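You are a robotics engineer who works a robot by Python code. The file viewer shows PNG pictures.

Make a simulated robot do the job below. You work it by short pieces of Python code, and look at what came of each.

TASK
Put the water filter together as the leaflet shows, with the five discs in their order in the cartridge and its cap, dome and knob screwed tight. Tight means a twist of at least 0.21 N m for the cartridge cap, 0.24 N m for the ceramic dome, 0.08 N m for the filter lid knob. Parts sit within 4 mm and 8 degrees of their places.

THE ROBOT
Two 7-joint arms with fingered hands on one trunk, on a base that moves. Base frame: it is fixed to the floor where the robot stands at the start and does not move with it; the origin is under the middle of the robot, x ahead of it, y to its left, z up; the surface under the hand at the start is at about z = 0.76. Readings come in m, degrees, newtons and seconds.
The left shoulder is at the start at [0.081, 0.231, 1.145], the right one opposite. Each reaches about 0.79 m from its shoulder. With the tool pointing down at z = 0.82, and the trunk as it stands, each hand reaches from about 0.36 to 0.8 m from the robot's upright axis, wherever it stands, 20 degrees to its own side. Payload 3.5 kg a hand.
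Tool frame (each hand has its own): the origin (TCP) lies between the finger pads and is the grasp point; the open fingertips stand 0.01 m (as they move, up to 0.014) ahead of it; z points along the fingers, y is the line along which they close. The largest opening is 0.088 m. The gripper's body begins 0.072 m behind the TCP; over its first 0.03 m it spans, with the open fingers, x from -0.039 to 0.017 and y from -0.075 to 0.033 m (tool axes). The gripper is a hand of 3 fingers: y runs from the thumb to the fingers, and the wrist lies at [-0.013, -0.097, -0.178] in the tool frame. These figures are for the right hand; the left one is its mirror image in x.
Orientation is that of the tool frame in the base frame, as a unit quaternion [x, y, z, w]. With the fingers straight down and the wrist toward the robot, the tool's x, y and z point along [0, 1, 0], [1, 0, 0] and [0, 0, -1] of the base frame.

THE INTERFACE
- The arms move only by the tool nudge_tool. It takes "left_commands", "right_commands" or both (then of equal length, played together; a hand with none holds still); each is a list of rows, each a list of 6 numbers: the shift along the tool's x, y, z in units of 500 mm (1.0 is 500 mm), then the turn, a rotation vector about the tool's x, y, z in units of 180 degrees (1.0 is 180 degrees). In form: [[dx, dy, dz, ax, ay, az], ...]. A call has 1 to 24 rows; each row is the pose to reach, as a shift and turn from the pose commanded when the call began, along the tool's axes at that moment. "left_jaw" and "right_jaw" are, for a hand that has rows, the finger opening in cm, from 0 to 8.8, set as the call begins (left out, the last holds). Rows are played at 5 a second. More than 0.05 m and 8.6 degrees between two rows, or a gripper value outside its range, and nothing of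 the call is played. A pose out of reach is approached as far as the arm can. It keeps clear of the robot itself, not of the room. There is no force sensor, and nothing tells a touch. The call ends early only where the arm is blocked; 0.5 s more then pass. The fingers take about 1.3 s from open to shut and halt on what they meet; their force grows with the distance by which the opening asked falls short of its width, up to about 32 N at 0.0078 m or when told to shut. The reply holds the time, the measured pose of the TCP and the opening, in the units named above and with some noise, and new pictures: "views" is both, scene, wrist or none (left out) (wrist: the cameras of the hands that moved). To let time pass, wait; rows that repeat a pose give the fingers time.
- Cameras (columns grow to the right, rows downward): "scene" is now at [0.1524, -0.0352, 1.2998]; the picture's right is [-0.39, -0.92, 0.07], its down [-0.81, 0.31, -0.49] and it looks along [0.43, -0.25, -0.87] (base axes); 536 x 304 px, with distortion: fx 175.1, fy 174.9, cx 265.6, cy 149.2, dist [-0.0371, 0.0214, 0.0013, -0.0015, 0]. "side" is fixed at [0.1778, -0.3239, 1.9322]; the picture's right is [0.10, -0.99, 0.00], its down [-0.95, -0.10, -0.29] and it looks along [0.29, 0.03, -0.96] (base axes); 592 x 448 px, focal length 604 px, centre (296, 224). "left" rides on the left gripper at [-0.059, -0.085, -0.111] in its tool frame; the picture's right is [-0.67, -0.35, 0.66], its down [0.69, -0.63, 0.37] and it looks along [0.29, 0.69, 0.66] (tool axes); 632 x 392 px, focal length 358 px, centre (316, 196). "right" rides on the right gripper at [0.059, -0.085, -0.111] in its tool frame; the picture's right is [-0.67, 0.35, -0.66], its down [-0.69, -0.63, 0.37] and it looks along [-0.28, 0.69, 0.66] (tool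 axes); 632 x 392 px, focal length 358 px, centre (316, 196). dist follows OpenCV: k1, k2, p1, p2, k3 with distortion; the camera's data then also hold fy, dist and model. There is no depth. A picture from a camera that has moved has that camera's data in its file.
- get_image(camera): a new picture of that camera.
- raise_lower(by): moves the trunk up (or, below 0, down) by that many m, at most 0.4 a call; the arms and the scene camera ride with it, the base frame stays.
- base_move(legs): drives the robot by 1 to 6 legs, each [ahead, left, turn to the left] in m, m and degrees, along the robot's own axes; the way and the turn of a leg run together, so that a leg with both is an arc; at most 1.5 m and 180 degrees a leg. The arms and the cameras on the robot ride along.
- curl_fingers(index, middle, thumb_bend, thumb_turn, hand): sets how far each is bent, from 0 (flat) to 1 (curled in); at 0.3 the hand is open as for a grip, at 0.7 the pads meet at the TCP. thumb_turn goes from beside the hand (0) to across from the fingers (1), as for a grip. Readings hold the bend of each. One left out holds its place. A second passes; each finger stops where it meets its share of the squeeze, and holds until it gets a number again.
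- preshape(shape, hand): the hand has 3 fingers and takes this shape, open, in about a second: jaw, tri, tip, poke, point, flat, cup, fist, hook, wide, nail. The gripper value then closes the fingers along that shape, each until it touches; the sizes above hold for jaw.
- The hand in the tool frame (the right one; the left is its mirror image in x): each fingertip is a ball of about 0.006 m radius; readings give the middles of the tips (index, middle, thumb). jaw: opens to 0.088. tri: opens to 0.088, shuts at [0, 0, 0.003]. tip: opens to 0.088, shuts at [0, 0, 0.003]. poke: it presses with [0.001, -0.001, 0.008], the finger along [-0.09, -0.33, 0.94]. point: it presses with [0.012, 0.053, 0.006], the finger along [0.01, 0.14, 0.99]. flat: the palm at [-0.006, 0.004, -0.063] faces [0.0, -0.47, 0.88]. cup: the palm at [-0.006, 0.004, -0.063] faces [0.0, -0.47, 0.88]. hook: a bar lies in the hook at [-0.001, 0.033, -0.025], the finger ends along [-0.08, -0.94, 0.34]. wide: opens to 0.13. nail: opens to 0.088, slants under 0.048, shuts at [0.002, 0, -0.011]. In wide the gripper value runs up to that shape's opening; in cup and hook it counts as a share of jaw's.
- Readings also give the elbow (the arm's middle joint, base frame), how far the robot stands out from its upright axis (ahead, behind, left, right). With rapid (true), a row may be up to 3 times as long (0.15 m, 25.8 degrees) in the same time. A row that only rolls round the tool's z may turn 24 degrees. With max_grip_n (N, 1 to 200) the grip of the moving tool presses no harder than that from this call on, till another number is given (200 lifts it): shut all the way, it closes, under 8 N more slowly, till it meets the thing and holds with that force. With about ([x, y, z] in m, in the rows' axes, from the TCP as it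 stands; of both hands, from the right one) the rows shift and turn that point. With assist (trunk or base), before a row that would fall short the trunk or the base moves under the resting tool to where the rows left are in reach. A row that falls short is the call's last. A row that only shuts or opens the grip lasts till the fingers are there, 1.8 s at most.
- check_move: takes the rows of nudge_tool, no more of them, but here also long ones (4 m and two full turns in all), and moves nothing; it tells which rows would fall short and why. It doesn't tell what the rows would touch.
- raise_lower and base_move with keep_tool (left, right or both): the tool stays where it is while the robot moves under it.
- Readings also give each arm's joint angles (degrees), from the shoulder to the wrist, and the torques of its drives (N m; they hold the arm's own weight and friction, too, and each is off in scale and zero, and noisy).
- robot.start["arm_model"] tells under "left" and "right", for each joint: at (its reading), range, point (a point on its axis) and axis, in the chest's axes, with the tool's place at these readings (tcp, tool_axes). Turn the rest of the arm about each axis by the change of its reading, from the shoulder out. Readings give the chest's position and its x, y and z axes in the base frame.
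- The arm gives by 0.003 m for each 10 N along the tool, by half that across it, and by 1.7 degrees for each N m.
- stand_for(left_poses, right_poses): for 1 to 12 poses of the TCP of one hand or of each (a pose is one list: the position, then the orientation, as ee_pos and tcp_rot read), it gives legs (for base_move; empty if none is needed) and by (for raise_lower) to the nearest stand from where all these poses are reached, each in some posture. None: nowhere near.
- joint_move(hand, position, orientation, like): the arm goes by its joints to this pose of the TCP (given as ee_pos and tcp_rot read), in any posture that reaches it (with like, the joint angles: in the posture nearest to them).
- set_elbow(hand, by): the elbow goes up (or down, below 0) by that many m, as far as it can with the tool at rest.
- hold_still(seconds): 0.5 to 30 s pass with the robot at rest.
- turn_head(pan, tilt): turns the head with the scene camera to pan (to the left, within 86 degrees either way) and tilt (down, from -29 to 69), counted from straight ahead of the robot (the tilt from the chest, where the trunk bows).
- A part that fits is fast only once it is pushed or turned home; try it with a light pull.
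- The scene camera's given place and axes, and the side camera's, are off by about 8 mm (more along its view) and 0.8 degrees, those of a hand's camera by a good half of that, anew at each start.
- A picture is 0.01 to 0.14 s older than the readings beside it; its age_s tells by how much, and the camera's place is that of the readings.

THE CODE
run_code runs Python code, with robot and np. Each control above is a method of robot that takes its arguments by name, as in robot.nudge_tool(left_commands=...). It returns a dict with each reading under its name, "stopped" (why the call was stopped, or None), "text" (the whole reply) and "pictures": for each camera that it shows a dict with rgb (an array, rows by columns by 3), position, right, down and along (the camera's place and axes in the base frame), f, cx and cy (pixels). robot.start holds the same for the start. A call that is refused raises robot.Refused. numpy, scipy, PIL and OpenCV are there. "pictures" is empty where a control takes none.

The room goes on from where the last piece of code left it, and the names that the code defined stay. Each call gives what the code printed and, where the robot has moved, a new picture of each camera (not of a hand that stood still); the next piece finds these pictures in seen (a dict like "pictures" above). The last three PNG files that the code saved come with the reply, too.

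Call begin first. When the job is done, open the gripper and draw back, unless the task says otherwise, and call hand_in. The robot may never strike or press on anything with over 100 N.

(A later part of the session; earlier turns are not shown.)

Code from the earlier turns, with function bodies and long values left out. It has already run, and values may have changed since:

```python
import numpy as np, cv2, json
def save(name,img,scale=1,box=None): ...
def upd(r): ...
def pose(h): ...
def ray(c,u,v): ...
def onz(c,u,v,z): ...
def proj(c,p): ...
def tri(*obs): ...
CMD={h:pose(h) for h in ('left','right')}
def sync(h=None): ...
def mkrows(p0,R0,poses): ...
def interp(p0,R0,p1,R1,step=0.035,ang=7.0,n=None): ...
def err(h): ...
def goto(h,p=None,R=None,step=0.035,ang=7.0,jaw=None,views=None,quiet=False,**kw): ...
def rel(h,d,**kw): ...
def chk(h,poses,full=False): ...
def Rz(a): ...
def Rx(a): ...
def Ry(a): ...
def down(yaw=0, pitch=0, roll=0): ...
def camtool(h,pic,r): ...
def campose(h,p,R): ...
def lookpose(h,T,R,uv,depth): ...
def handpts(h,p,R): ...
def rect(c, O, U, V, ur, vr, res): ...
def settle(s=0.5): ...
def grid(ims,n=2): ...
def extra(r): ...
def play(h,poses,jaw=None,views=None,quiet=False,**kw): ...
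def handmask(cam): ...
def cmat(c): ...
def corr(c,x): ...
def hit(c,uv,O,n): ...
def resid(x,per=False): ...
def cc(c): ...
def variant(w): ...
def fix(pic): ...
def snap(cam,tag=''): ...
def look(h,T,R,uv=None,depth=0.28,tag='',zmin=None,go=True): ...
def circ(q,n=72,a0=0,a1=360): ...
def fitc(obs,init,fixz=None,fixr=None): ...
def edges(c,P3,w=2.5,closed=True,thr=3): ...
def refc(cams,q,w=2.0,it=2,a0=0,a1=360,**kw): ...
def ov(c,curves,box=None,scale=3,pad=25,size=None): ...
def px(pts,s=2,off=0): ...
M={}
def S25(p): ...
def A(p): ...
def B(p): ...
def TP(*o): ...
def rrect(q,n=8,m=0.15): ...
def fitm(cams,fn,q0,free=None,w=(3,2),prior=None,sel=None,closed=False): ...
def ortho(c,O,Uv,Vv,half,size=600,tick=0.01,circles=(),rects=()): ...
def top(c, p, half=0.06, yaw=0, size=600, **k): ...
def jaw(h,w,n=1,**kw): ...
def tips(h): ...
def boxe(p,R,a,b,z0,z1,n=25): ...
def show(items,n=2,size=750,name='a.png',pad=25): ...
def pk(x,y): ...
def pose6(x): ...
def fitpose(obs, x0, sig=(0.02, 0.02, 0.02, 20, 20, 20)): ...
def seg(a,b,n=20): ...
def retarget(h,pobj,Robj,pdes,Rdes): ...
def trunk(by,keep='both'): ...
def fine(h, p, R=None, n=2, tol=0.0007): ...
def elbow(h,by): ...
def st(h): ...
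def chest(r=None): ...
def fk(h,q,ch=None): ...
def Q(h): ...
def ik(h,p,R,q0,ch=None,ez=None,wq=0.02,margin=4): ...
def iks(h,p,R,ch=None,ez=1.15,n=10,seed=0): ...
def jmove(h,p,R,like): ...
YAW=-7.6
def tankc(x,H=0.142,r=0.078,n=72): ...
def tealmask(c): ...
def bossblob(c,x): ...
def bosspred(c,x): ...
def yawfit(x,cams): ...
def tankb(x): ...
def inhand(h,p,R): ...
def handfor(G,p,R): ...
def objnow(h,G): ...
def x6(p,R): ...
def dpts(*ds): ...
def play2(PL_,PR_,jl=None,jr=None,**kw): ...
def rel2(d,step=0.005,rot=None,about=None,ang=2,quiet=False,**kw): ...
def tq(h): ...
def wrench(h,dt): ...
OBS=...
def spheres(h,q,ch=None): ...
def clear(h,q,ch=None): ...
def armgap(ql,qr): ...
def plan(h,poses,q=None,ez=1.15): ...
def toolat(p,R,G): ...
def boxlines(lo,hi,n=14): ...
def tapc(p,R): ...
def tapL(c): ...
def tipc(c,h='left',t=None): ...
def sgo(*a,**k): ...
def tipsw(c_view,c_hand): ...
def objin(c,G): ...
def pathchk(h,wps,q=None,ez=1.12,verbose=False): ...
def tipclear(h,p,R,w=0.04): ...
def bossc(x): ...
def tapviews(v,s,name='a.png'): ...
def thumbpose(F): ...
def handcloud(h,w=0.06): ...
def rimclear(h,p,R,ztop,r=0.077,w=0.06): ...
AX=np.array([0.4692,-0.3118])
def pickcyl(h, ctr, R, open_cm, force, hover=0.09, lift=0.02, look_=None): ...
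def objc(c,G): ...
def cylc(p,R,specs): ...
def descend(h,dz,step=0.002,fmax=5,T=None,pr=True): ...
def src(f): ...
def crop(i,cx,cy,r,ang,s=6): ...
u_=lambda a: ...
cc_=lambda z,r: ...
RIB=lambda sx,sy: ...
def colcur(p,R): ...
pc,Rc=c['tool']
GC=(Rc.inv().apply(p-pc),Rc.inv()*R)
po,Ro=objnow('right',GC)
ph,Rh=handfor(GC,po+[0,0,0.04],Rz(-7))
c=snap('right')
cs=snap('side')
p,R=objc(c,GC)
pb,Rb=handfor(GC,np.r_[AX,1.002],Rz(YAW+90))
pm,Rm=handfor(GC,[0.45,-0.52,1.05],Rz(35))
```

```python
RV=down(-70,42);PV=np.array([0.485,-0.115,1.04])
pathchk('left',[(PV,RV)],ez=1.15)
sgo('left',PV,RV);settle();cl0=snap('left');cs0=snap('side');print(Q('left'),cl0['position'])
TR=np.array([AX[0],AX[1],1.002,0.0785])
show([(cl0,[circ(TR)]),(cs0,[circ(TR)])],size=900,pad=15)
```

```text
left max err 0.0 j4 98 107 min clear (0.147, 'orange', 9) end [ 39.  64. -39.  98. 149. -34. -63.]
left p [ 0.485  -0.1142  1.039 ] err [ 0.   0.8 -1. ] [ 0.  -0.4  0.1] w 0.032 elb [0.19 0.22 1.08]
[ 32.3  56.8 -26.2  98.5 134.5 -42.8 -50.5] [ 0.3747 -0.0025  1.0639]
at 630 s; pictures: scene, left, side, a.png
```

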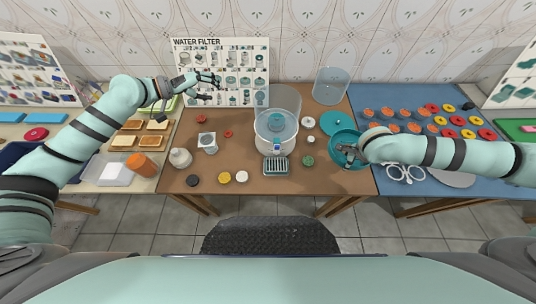

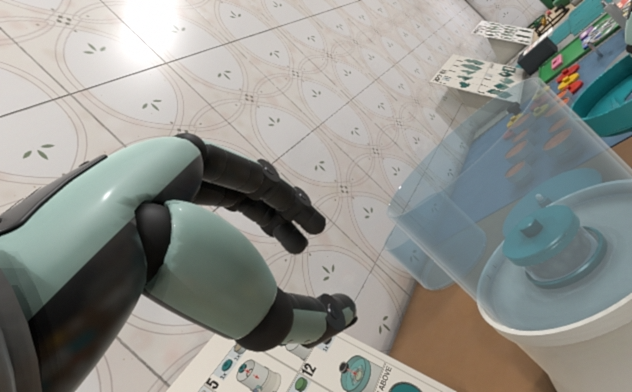

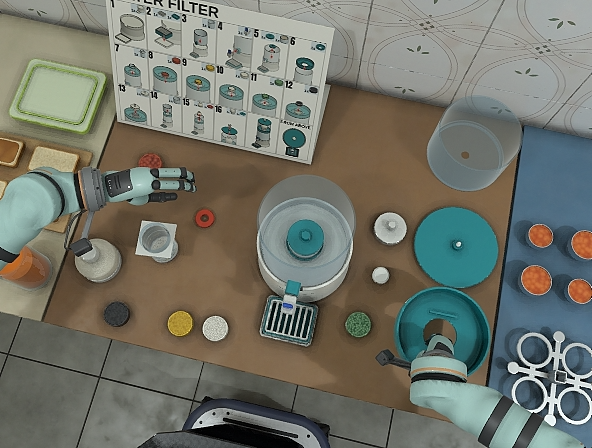

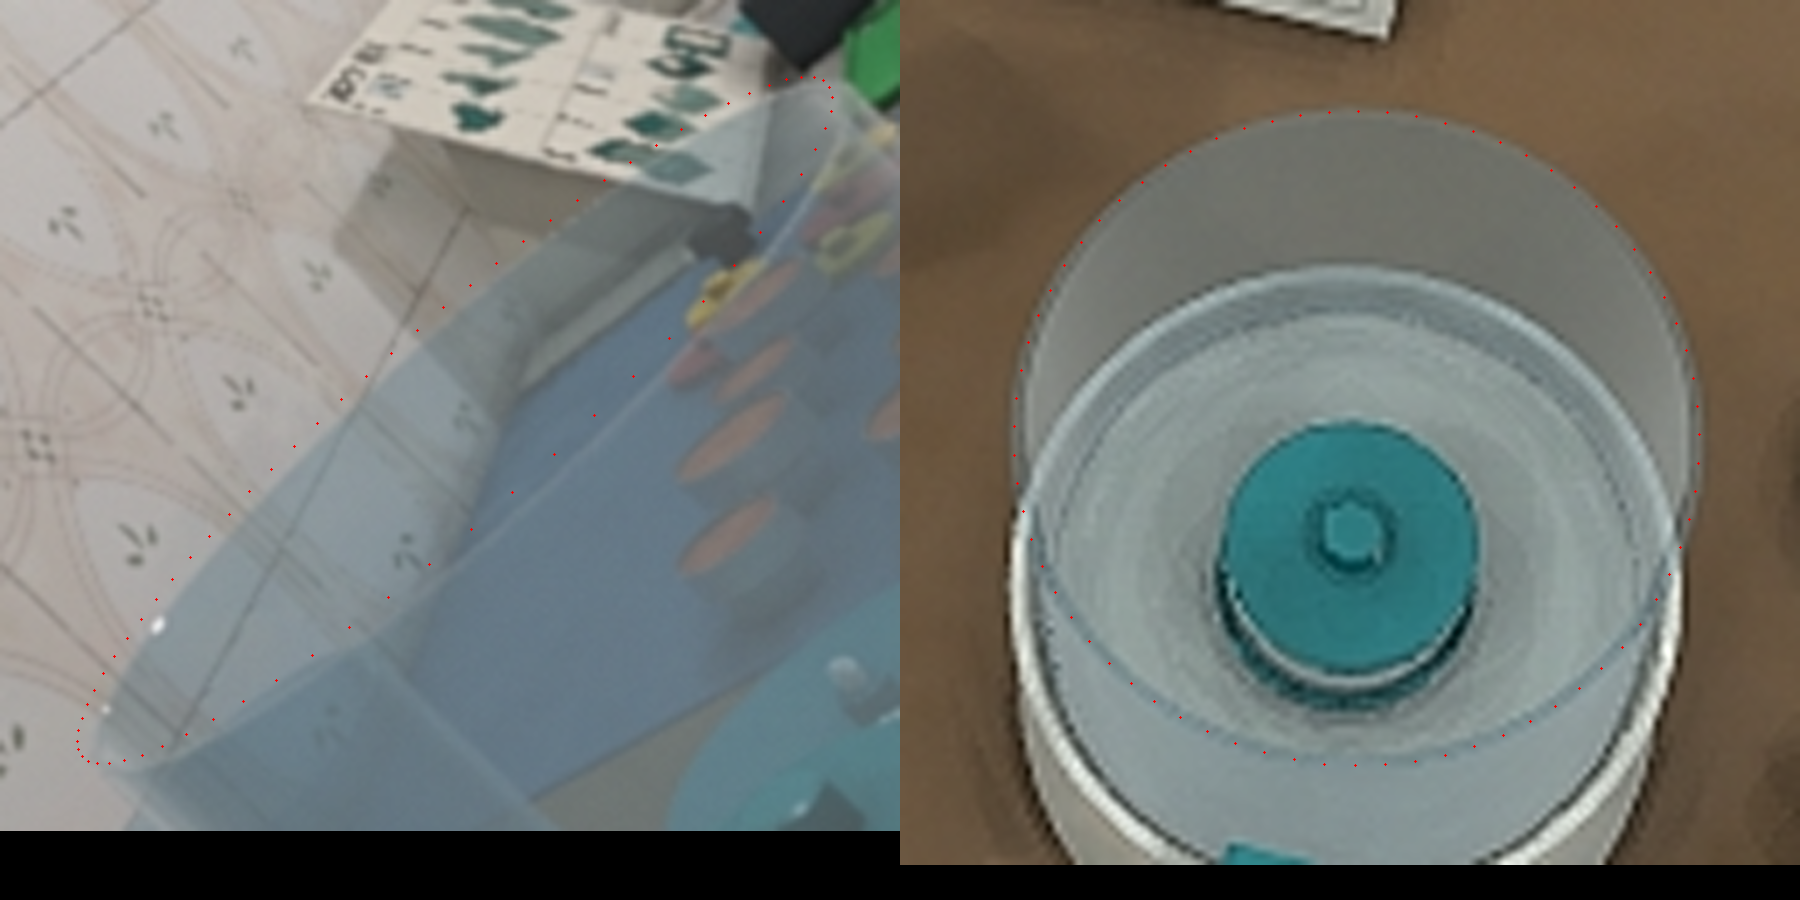

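```python
sgo('right',CMD['right'][0]+[0.03,0,0.08],Rh,step=0.025)
sgo('right',pm,Rm,step=0.025,ang=5)
pb,Rb=handfor(GC,np.r_[AX,1.05],Rz(YAW+90))
sgo('right',pb,Rb,step=0.02,ang=5)
sgo('right',pb-[0,0,0.02],Rb,step=0.01)
c=fine('right',pb-[0,0,0.02]);cs=snap('side');cl=snap('left')
p,R=objc(c,GC);print(x6(p,R))
show([(cl,colcur(p,R)+[circ(TR)]),(cs,colcur(p,R)+[circ(TR)]),(c,colcur(p,R)+[circ(TR)],[140,0,540,392])],size=900,pad=12)
```

```text
right p [ 0.3088 -0.5335  0.9344] err [-1.  -3.9  0.7] [-0.3 -0.   0.2] w 0.0375 elb [ 0.09 -0.74  1.2 ]
right p [ 0.389  -0.5314  1.0513] err [-1.1 -2.  -0.2] [-0.3 -0.1  0.3] w 0.0375 elb [ 0.12 -0.72  1.24]
right p [ 0.4352 -0.3644  1.0528] err [-0.3 -2.1  1.3] [-0.3 -0.   0.1] w 0.0374 elb [ 0.23 -0.62  1.21]
right p [ 0.4333 -0.365   1.0314] err [-2.2 -2.7 -0.1] [-0.1  0.   0.1] w 0.0374 elb [ 0.23 -0.62  1.19]
fine right [ 0.4357 -0.3629  1.0313] [ 0.2 -0.6 -0.1]
[ 0.4693 -0.3123  1.0296 -0.1297  0.3537 82.5056]
at 641 s; pictures: scene, right, side, a.png
```

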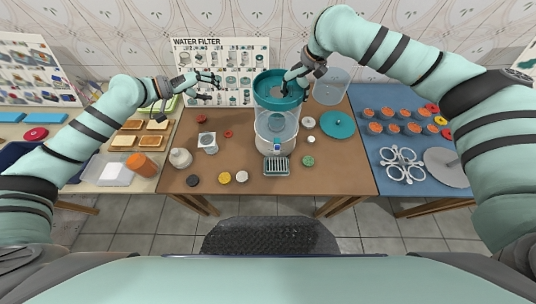

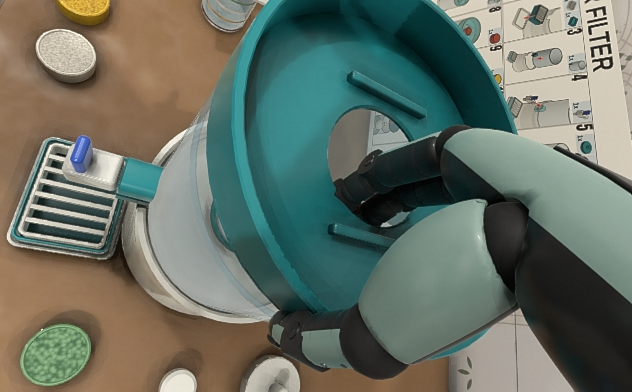

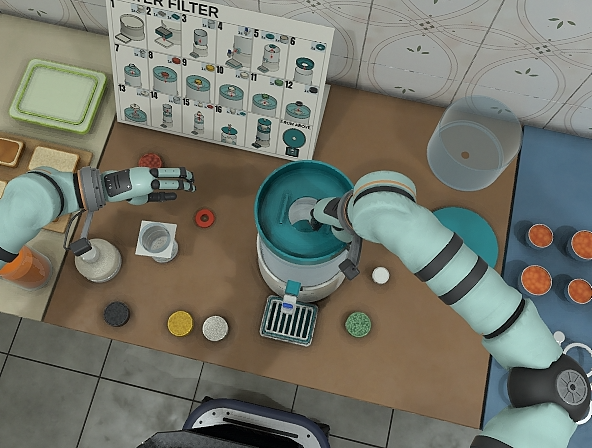

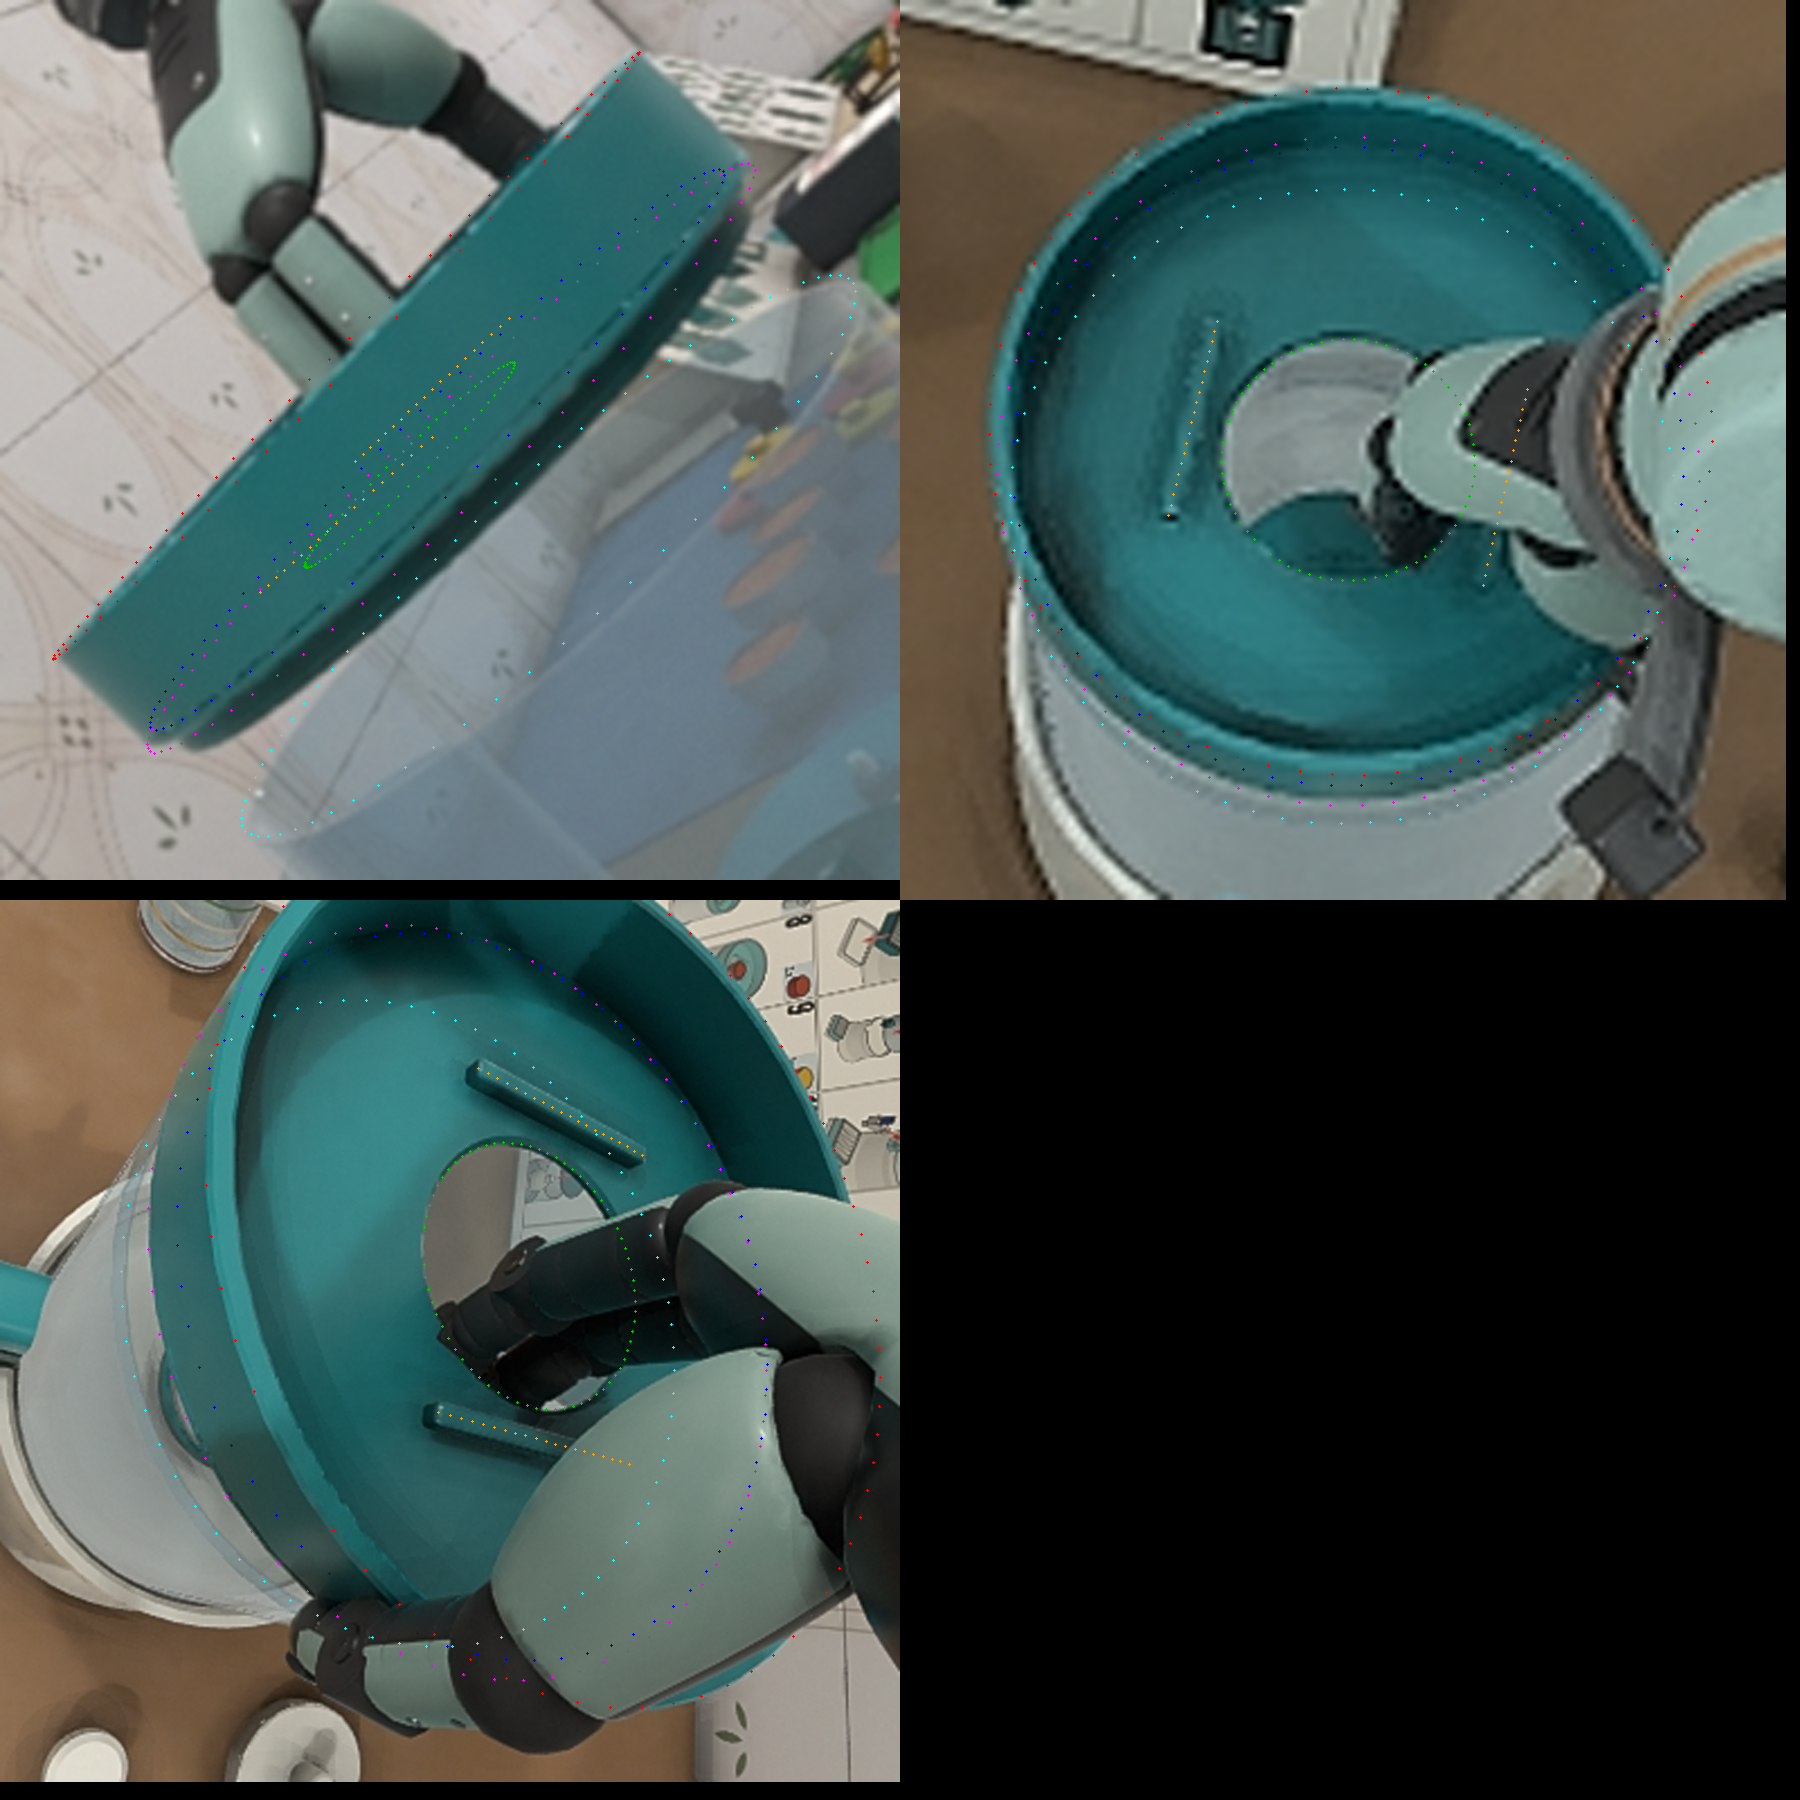

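```python
rel('right',[-0.0005,0,-0.016],step=0.004)
settle();c=snap('right');p,R=objc(c,GC);print(x6(p,R));cs=snap('side');cl=snap('left')
TR=np.array([AX[0],AX[1],1.000,0.0785])
show([(cl,colcur(p,R)[:1]+[circ(TR)]),(cs,colcur(p,R)[:2]),(c,[circ(TR)],[140,0,540,392])],size=900,pad=12)
```

```text
right p [ 0.4366 -0.3635  1.0153] err [-0.2 -3.2 -0. ] [-0.3 -0.2  0.1] w 0.0374 elb [ 0.23 -0.62  1.18]
[ 0.4697 -0.3116  1.0138 -0.1272  0.2563 82.4575]
at 643 s; pictures: scene, right, side, a.png
```

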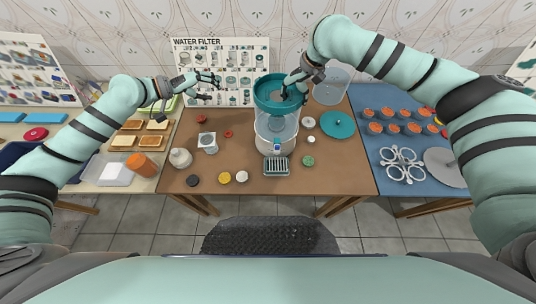

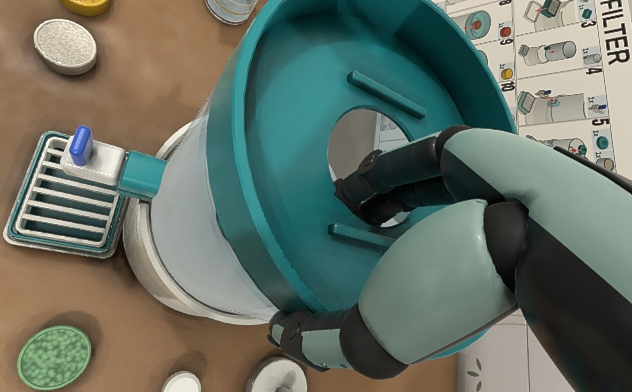

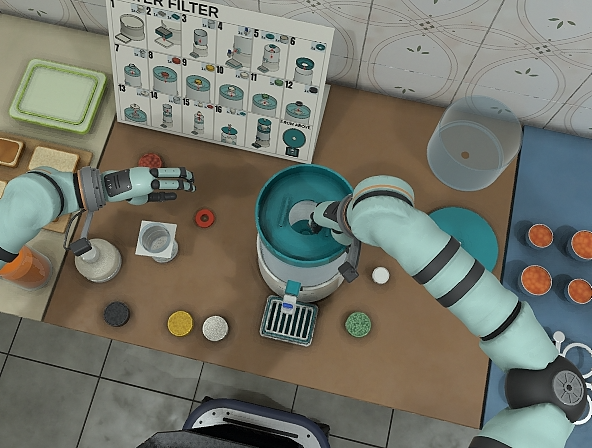

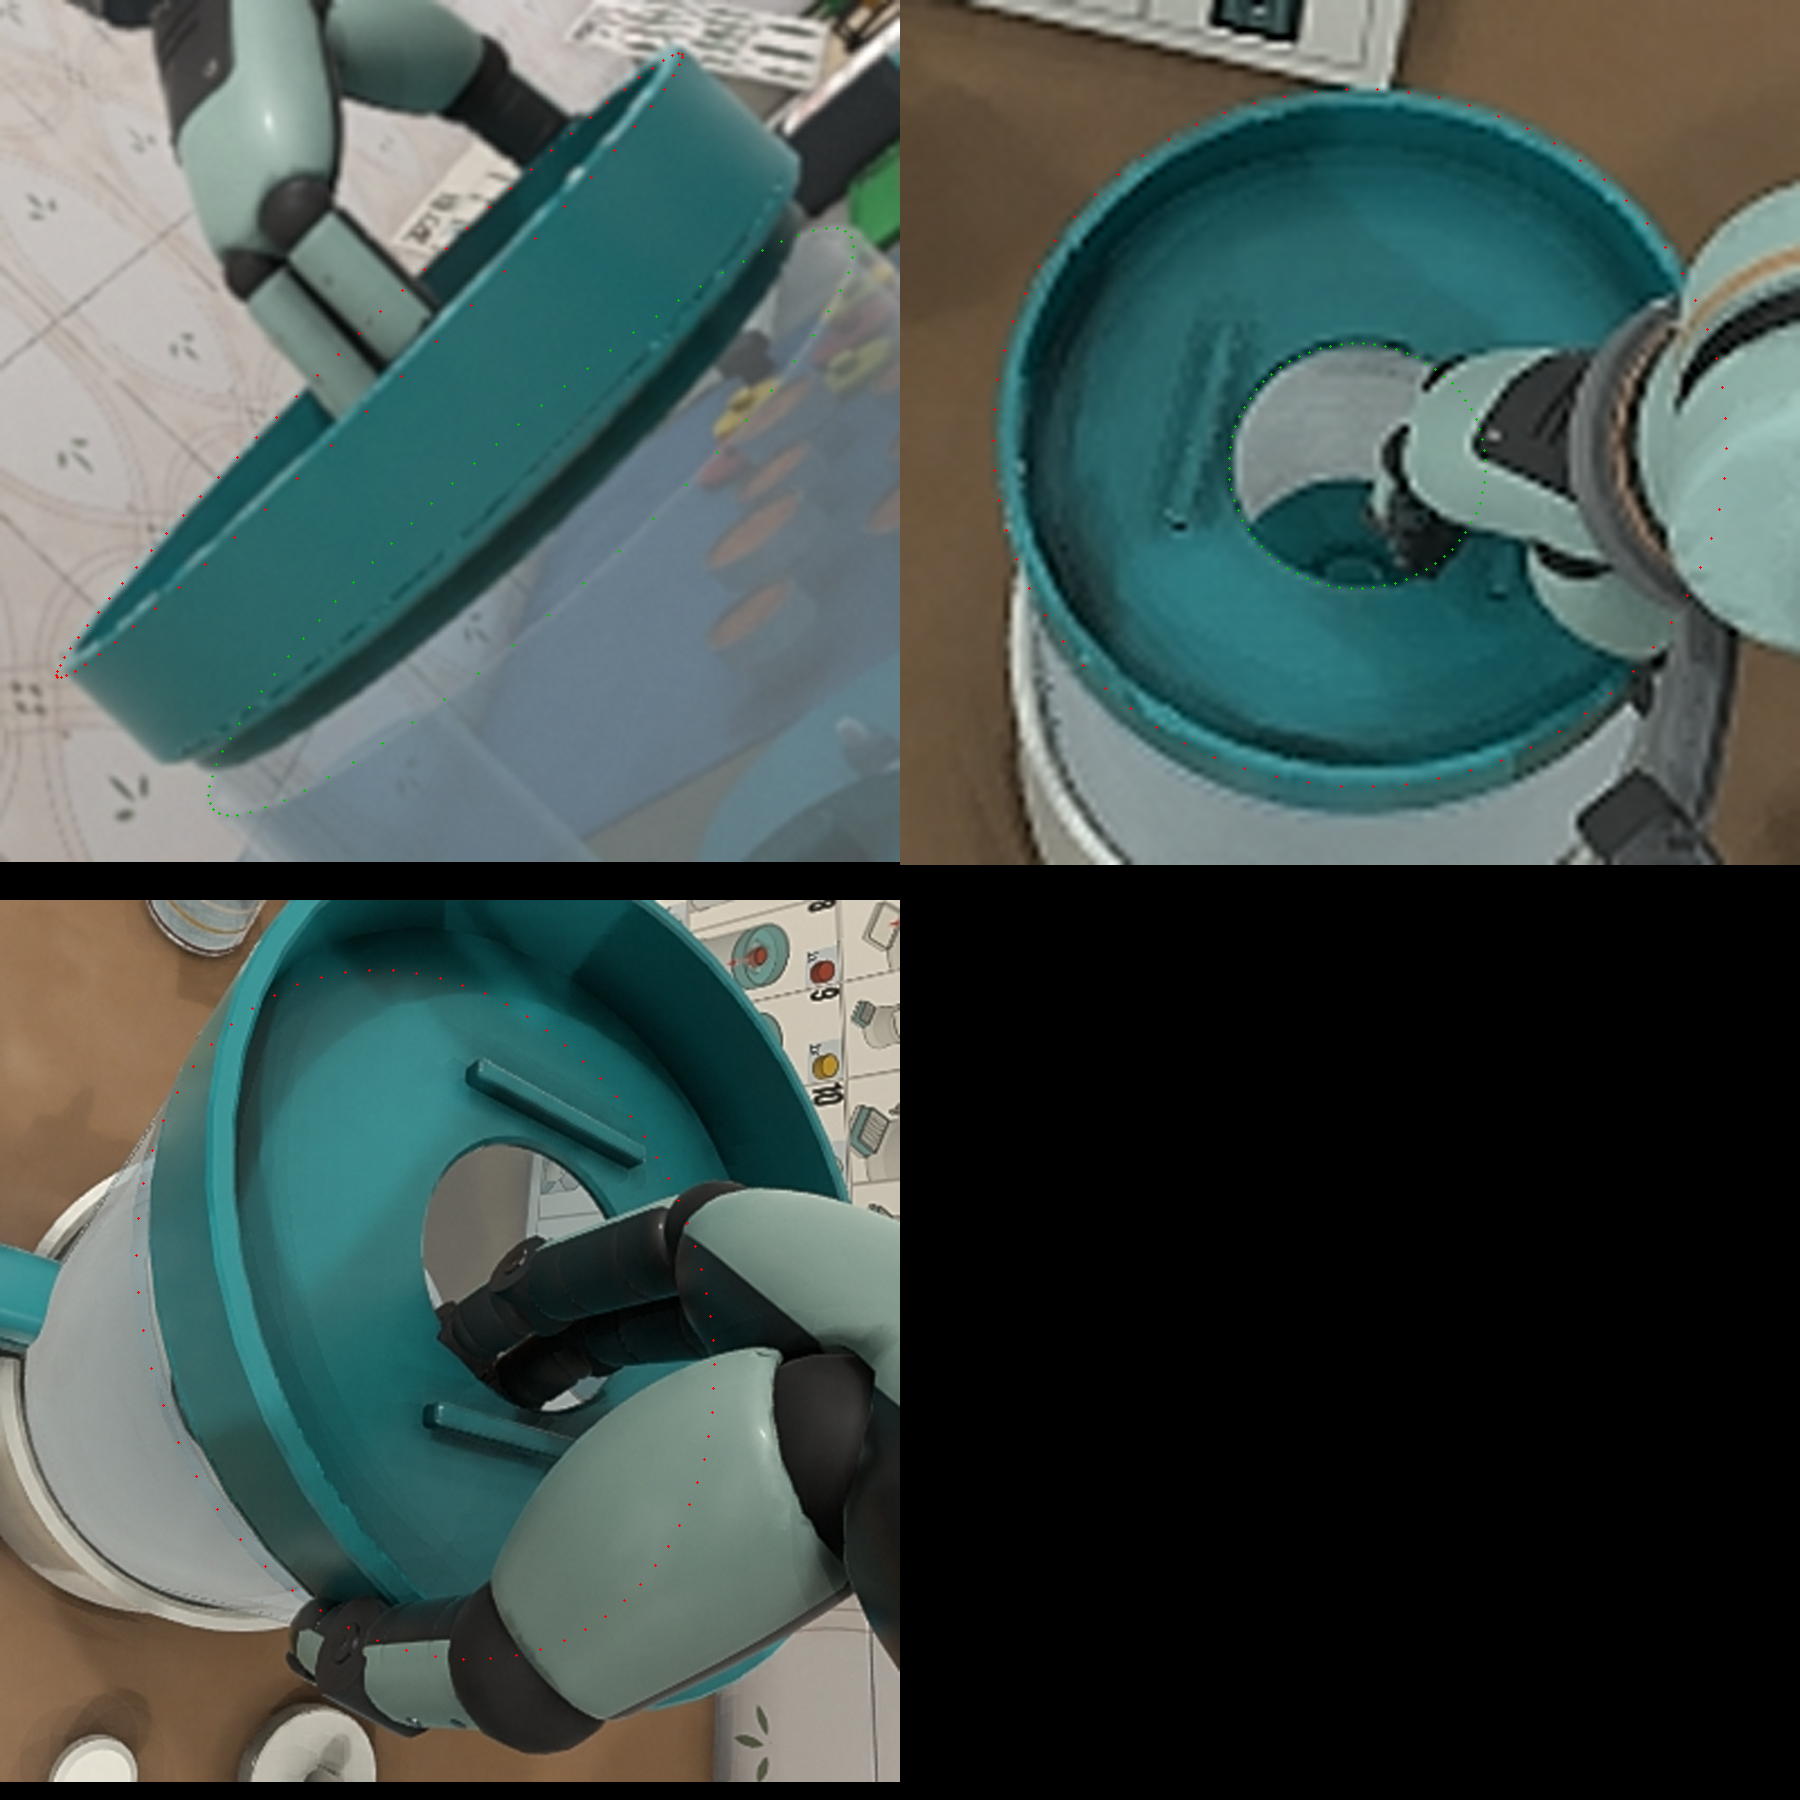

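```python
rel('right',[-0.001,0,-0.002],step=0.004);settle()
T0=tq('right')
print(descend('right',0.016,0.002,4,T0))
settle();c=snap('right');p,R=objc(c,GC);print(x6(p,R));cs=snap('side');cl=snap('left')
show([(cl,colcur(p,R)[:1]+[circ(TR)]),(cs,colcur(p,R)[:2])],size=900,pad=12)
```

```text
right p [ 0.4351 -0.3638  1.0136] err [-0.7 -3.5  0.3] [-0.2 -0.2 -0. ] w 0.0374 elb [ 0.22 -0.62  1.18]
1.0113 [-1.9 -2.1  0.1] [-0.1 -0.6  0.6]
1.0093 [-1.5 -2.6 -0.2] [-0.  -0.9  0.8]
1.0073 [ 0.4 -2.1  0.7] [ 0.4 -0.4  0.4]
1.0053 [ 0.1 -2.3 -0.7] [ 0.7 -0.8  1. ]
1.0033 [-0.9 -2.4 -1.1] [ 1.7 -0.   0.3]
1.0013 [-1.  -1.  -0.2] [ 0.5 -1.1  0.7]
0.9993 [-1.2 -1.9 -0.1] [ 1.5 -2.2  2.5]
0.9973 [-1.2 -1.9  1.7] [ 1.  -1.8  6.6]
True
[ 0.4677 -0.3117  0.9979 -0.11    0.3134 82.4527]
at 649 s; pictures: scene, right, side, a.png
```

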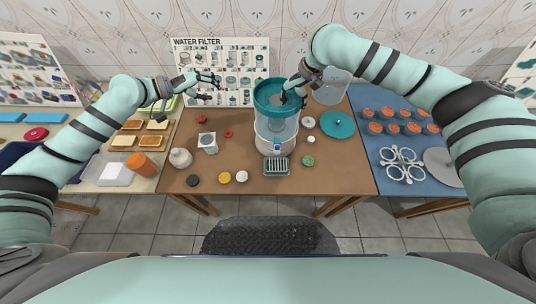

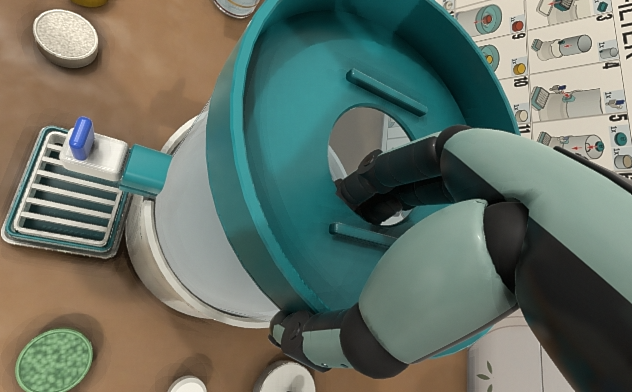

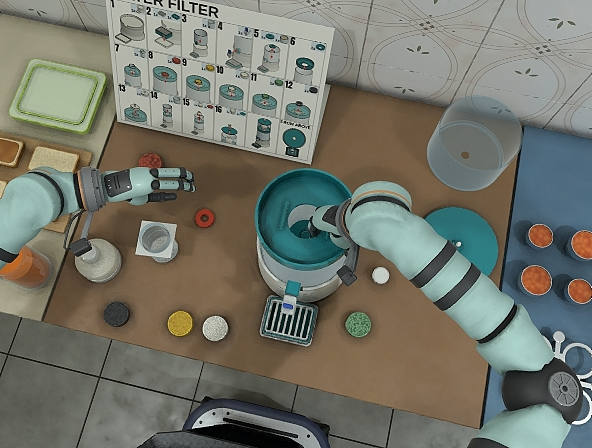

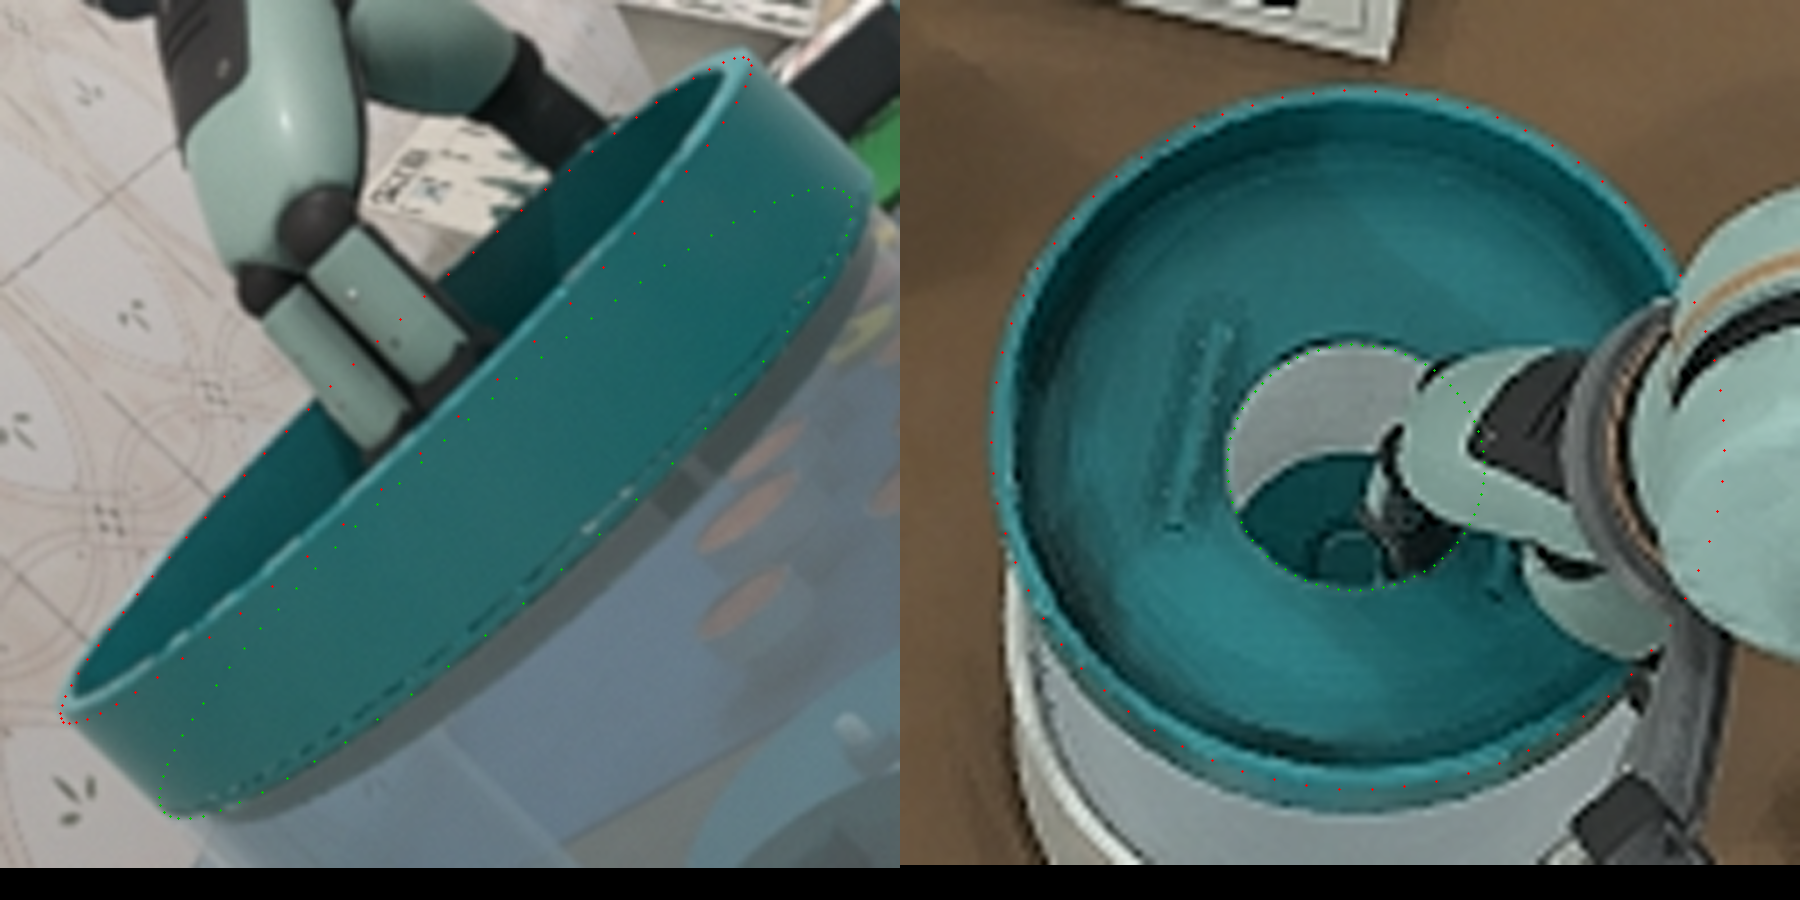

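```python
rel('right',[0,0,0.0015],quiet=True)
for w in (4.5,5.5,6.8,8.0): jaw('right',w,n=2)
settle();c=snap('right');t=c['tool'][0]+c['tool'][1].apply(c['tips']);print(t,np.hypot(*(t[:,:2]-AX).T))
d=CMD['right'][1].apply([0,1,0]);d[2]=0;d/=np.linalg.norm(d)
rel('right',d*0.008,step=0.004);settle()
c=snap('right');t=c['tool'][0]+c['tool'][1].apply(c['tips']);print(t,np.hypot(*(t[:,:2]-AX).T))
```

```text
[[ 0.4546 -0.3237  0.9844]
 [ 0.466  -0.3326  0.984 ]
 [ 0.4089 -0.3998  1.011 ]] [0.0188 0.021  0.1067]
right p [ 0.439  -0.3553  0.9981] err [-1.5 -1.5 -0.7] [-0.2  0.1  0.2] w 0.0791 elb [ 0.23 -0.61  1.17]
[[ 0.458  -0.3169  0.9826]
 [ 0.4693 -0.3258  0.9822]
 [ 0.4118 -0.3925  1.0088]] [0.0123 0.014  0.099 ]
at 655 s; pictures: scene, right, side
```

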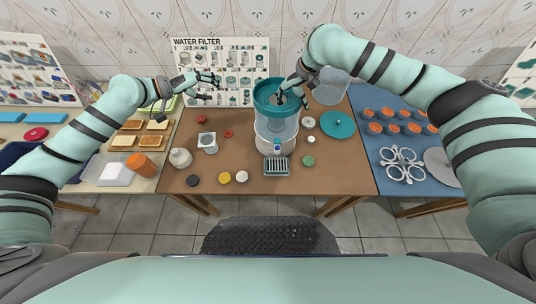

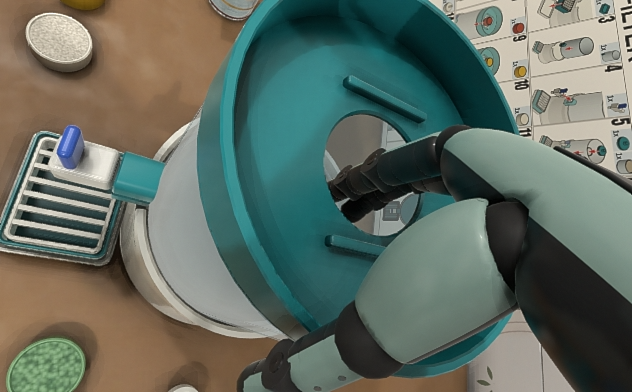

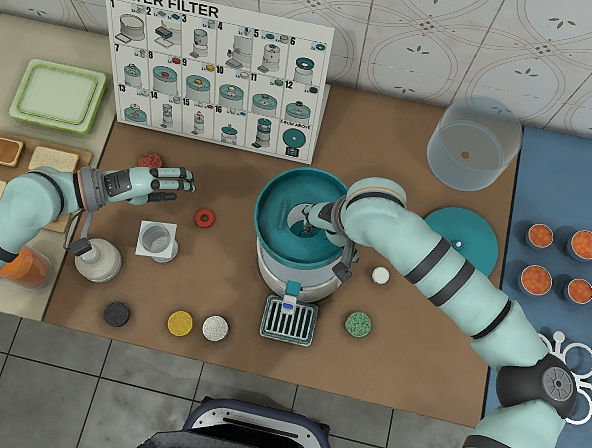

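```python
rel('right',[0,0,0.04],step=0.008,quiet=True);rel('right',[0,0,0.05],step=0.02)
RVR=down(60,20);PVR=np.array([0.43,-0.47,1.13])
pathchk('right',[(PVR,RVR)],ez=1.2)
sgo('right',PVR,RVR,jaw=5)
OBS['filter'][3]=1.031
CT_=M['cart_top']
Rv=down(-30,0);pv=lookpose('left',[CT_[0],CT_[1],0.82],Rv,(440,230),0.21);print(pv)
pathchk('left',[(pv+[0,0,0.08],Rv),(pv,Rv)],ez=1.15)
settle();cr=snap('right');cs=snap('side');cl=snap('left')
p,R=np.r_[0.4688,-0.3118,1.000],Rz(82.4)
show([(cr,colcur(p,R)),(cs,colcur(p,R)),(cl,colcur(p,R)[:1])],size=900,pad=12)
```

```text
right p [ 0.4397 -0.3558  1.0887] err [-0.8 -2.  -0.1] [-0.2 -0.   0.2] w 0.079 elb [ 0.23 -0.61  1.23]
right max err 0.0 j4 95 100 min clear (0.144, 'filter', 16) end [ 55.  70. -35.  99. 133. -65. -18.]
right p [ 0.4283 -0.4716  1.1298] err [-1.7 -1.6 -0.2] [-0.4 -0.3 -0.1] w 0.0497 elb [ 0.12 -0.72  1.15]
[0.4526 0.0054 0.9027]
left max err 0.0 j4 105 116 min clear (0.107, 'cart', 16) end [ 37.  72. -49. 110.  68. -53.  44.]
at 661 s; pictures: scene, right, side, a.png
```

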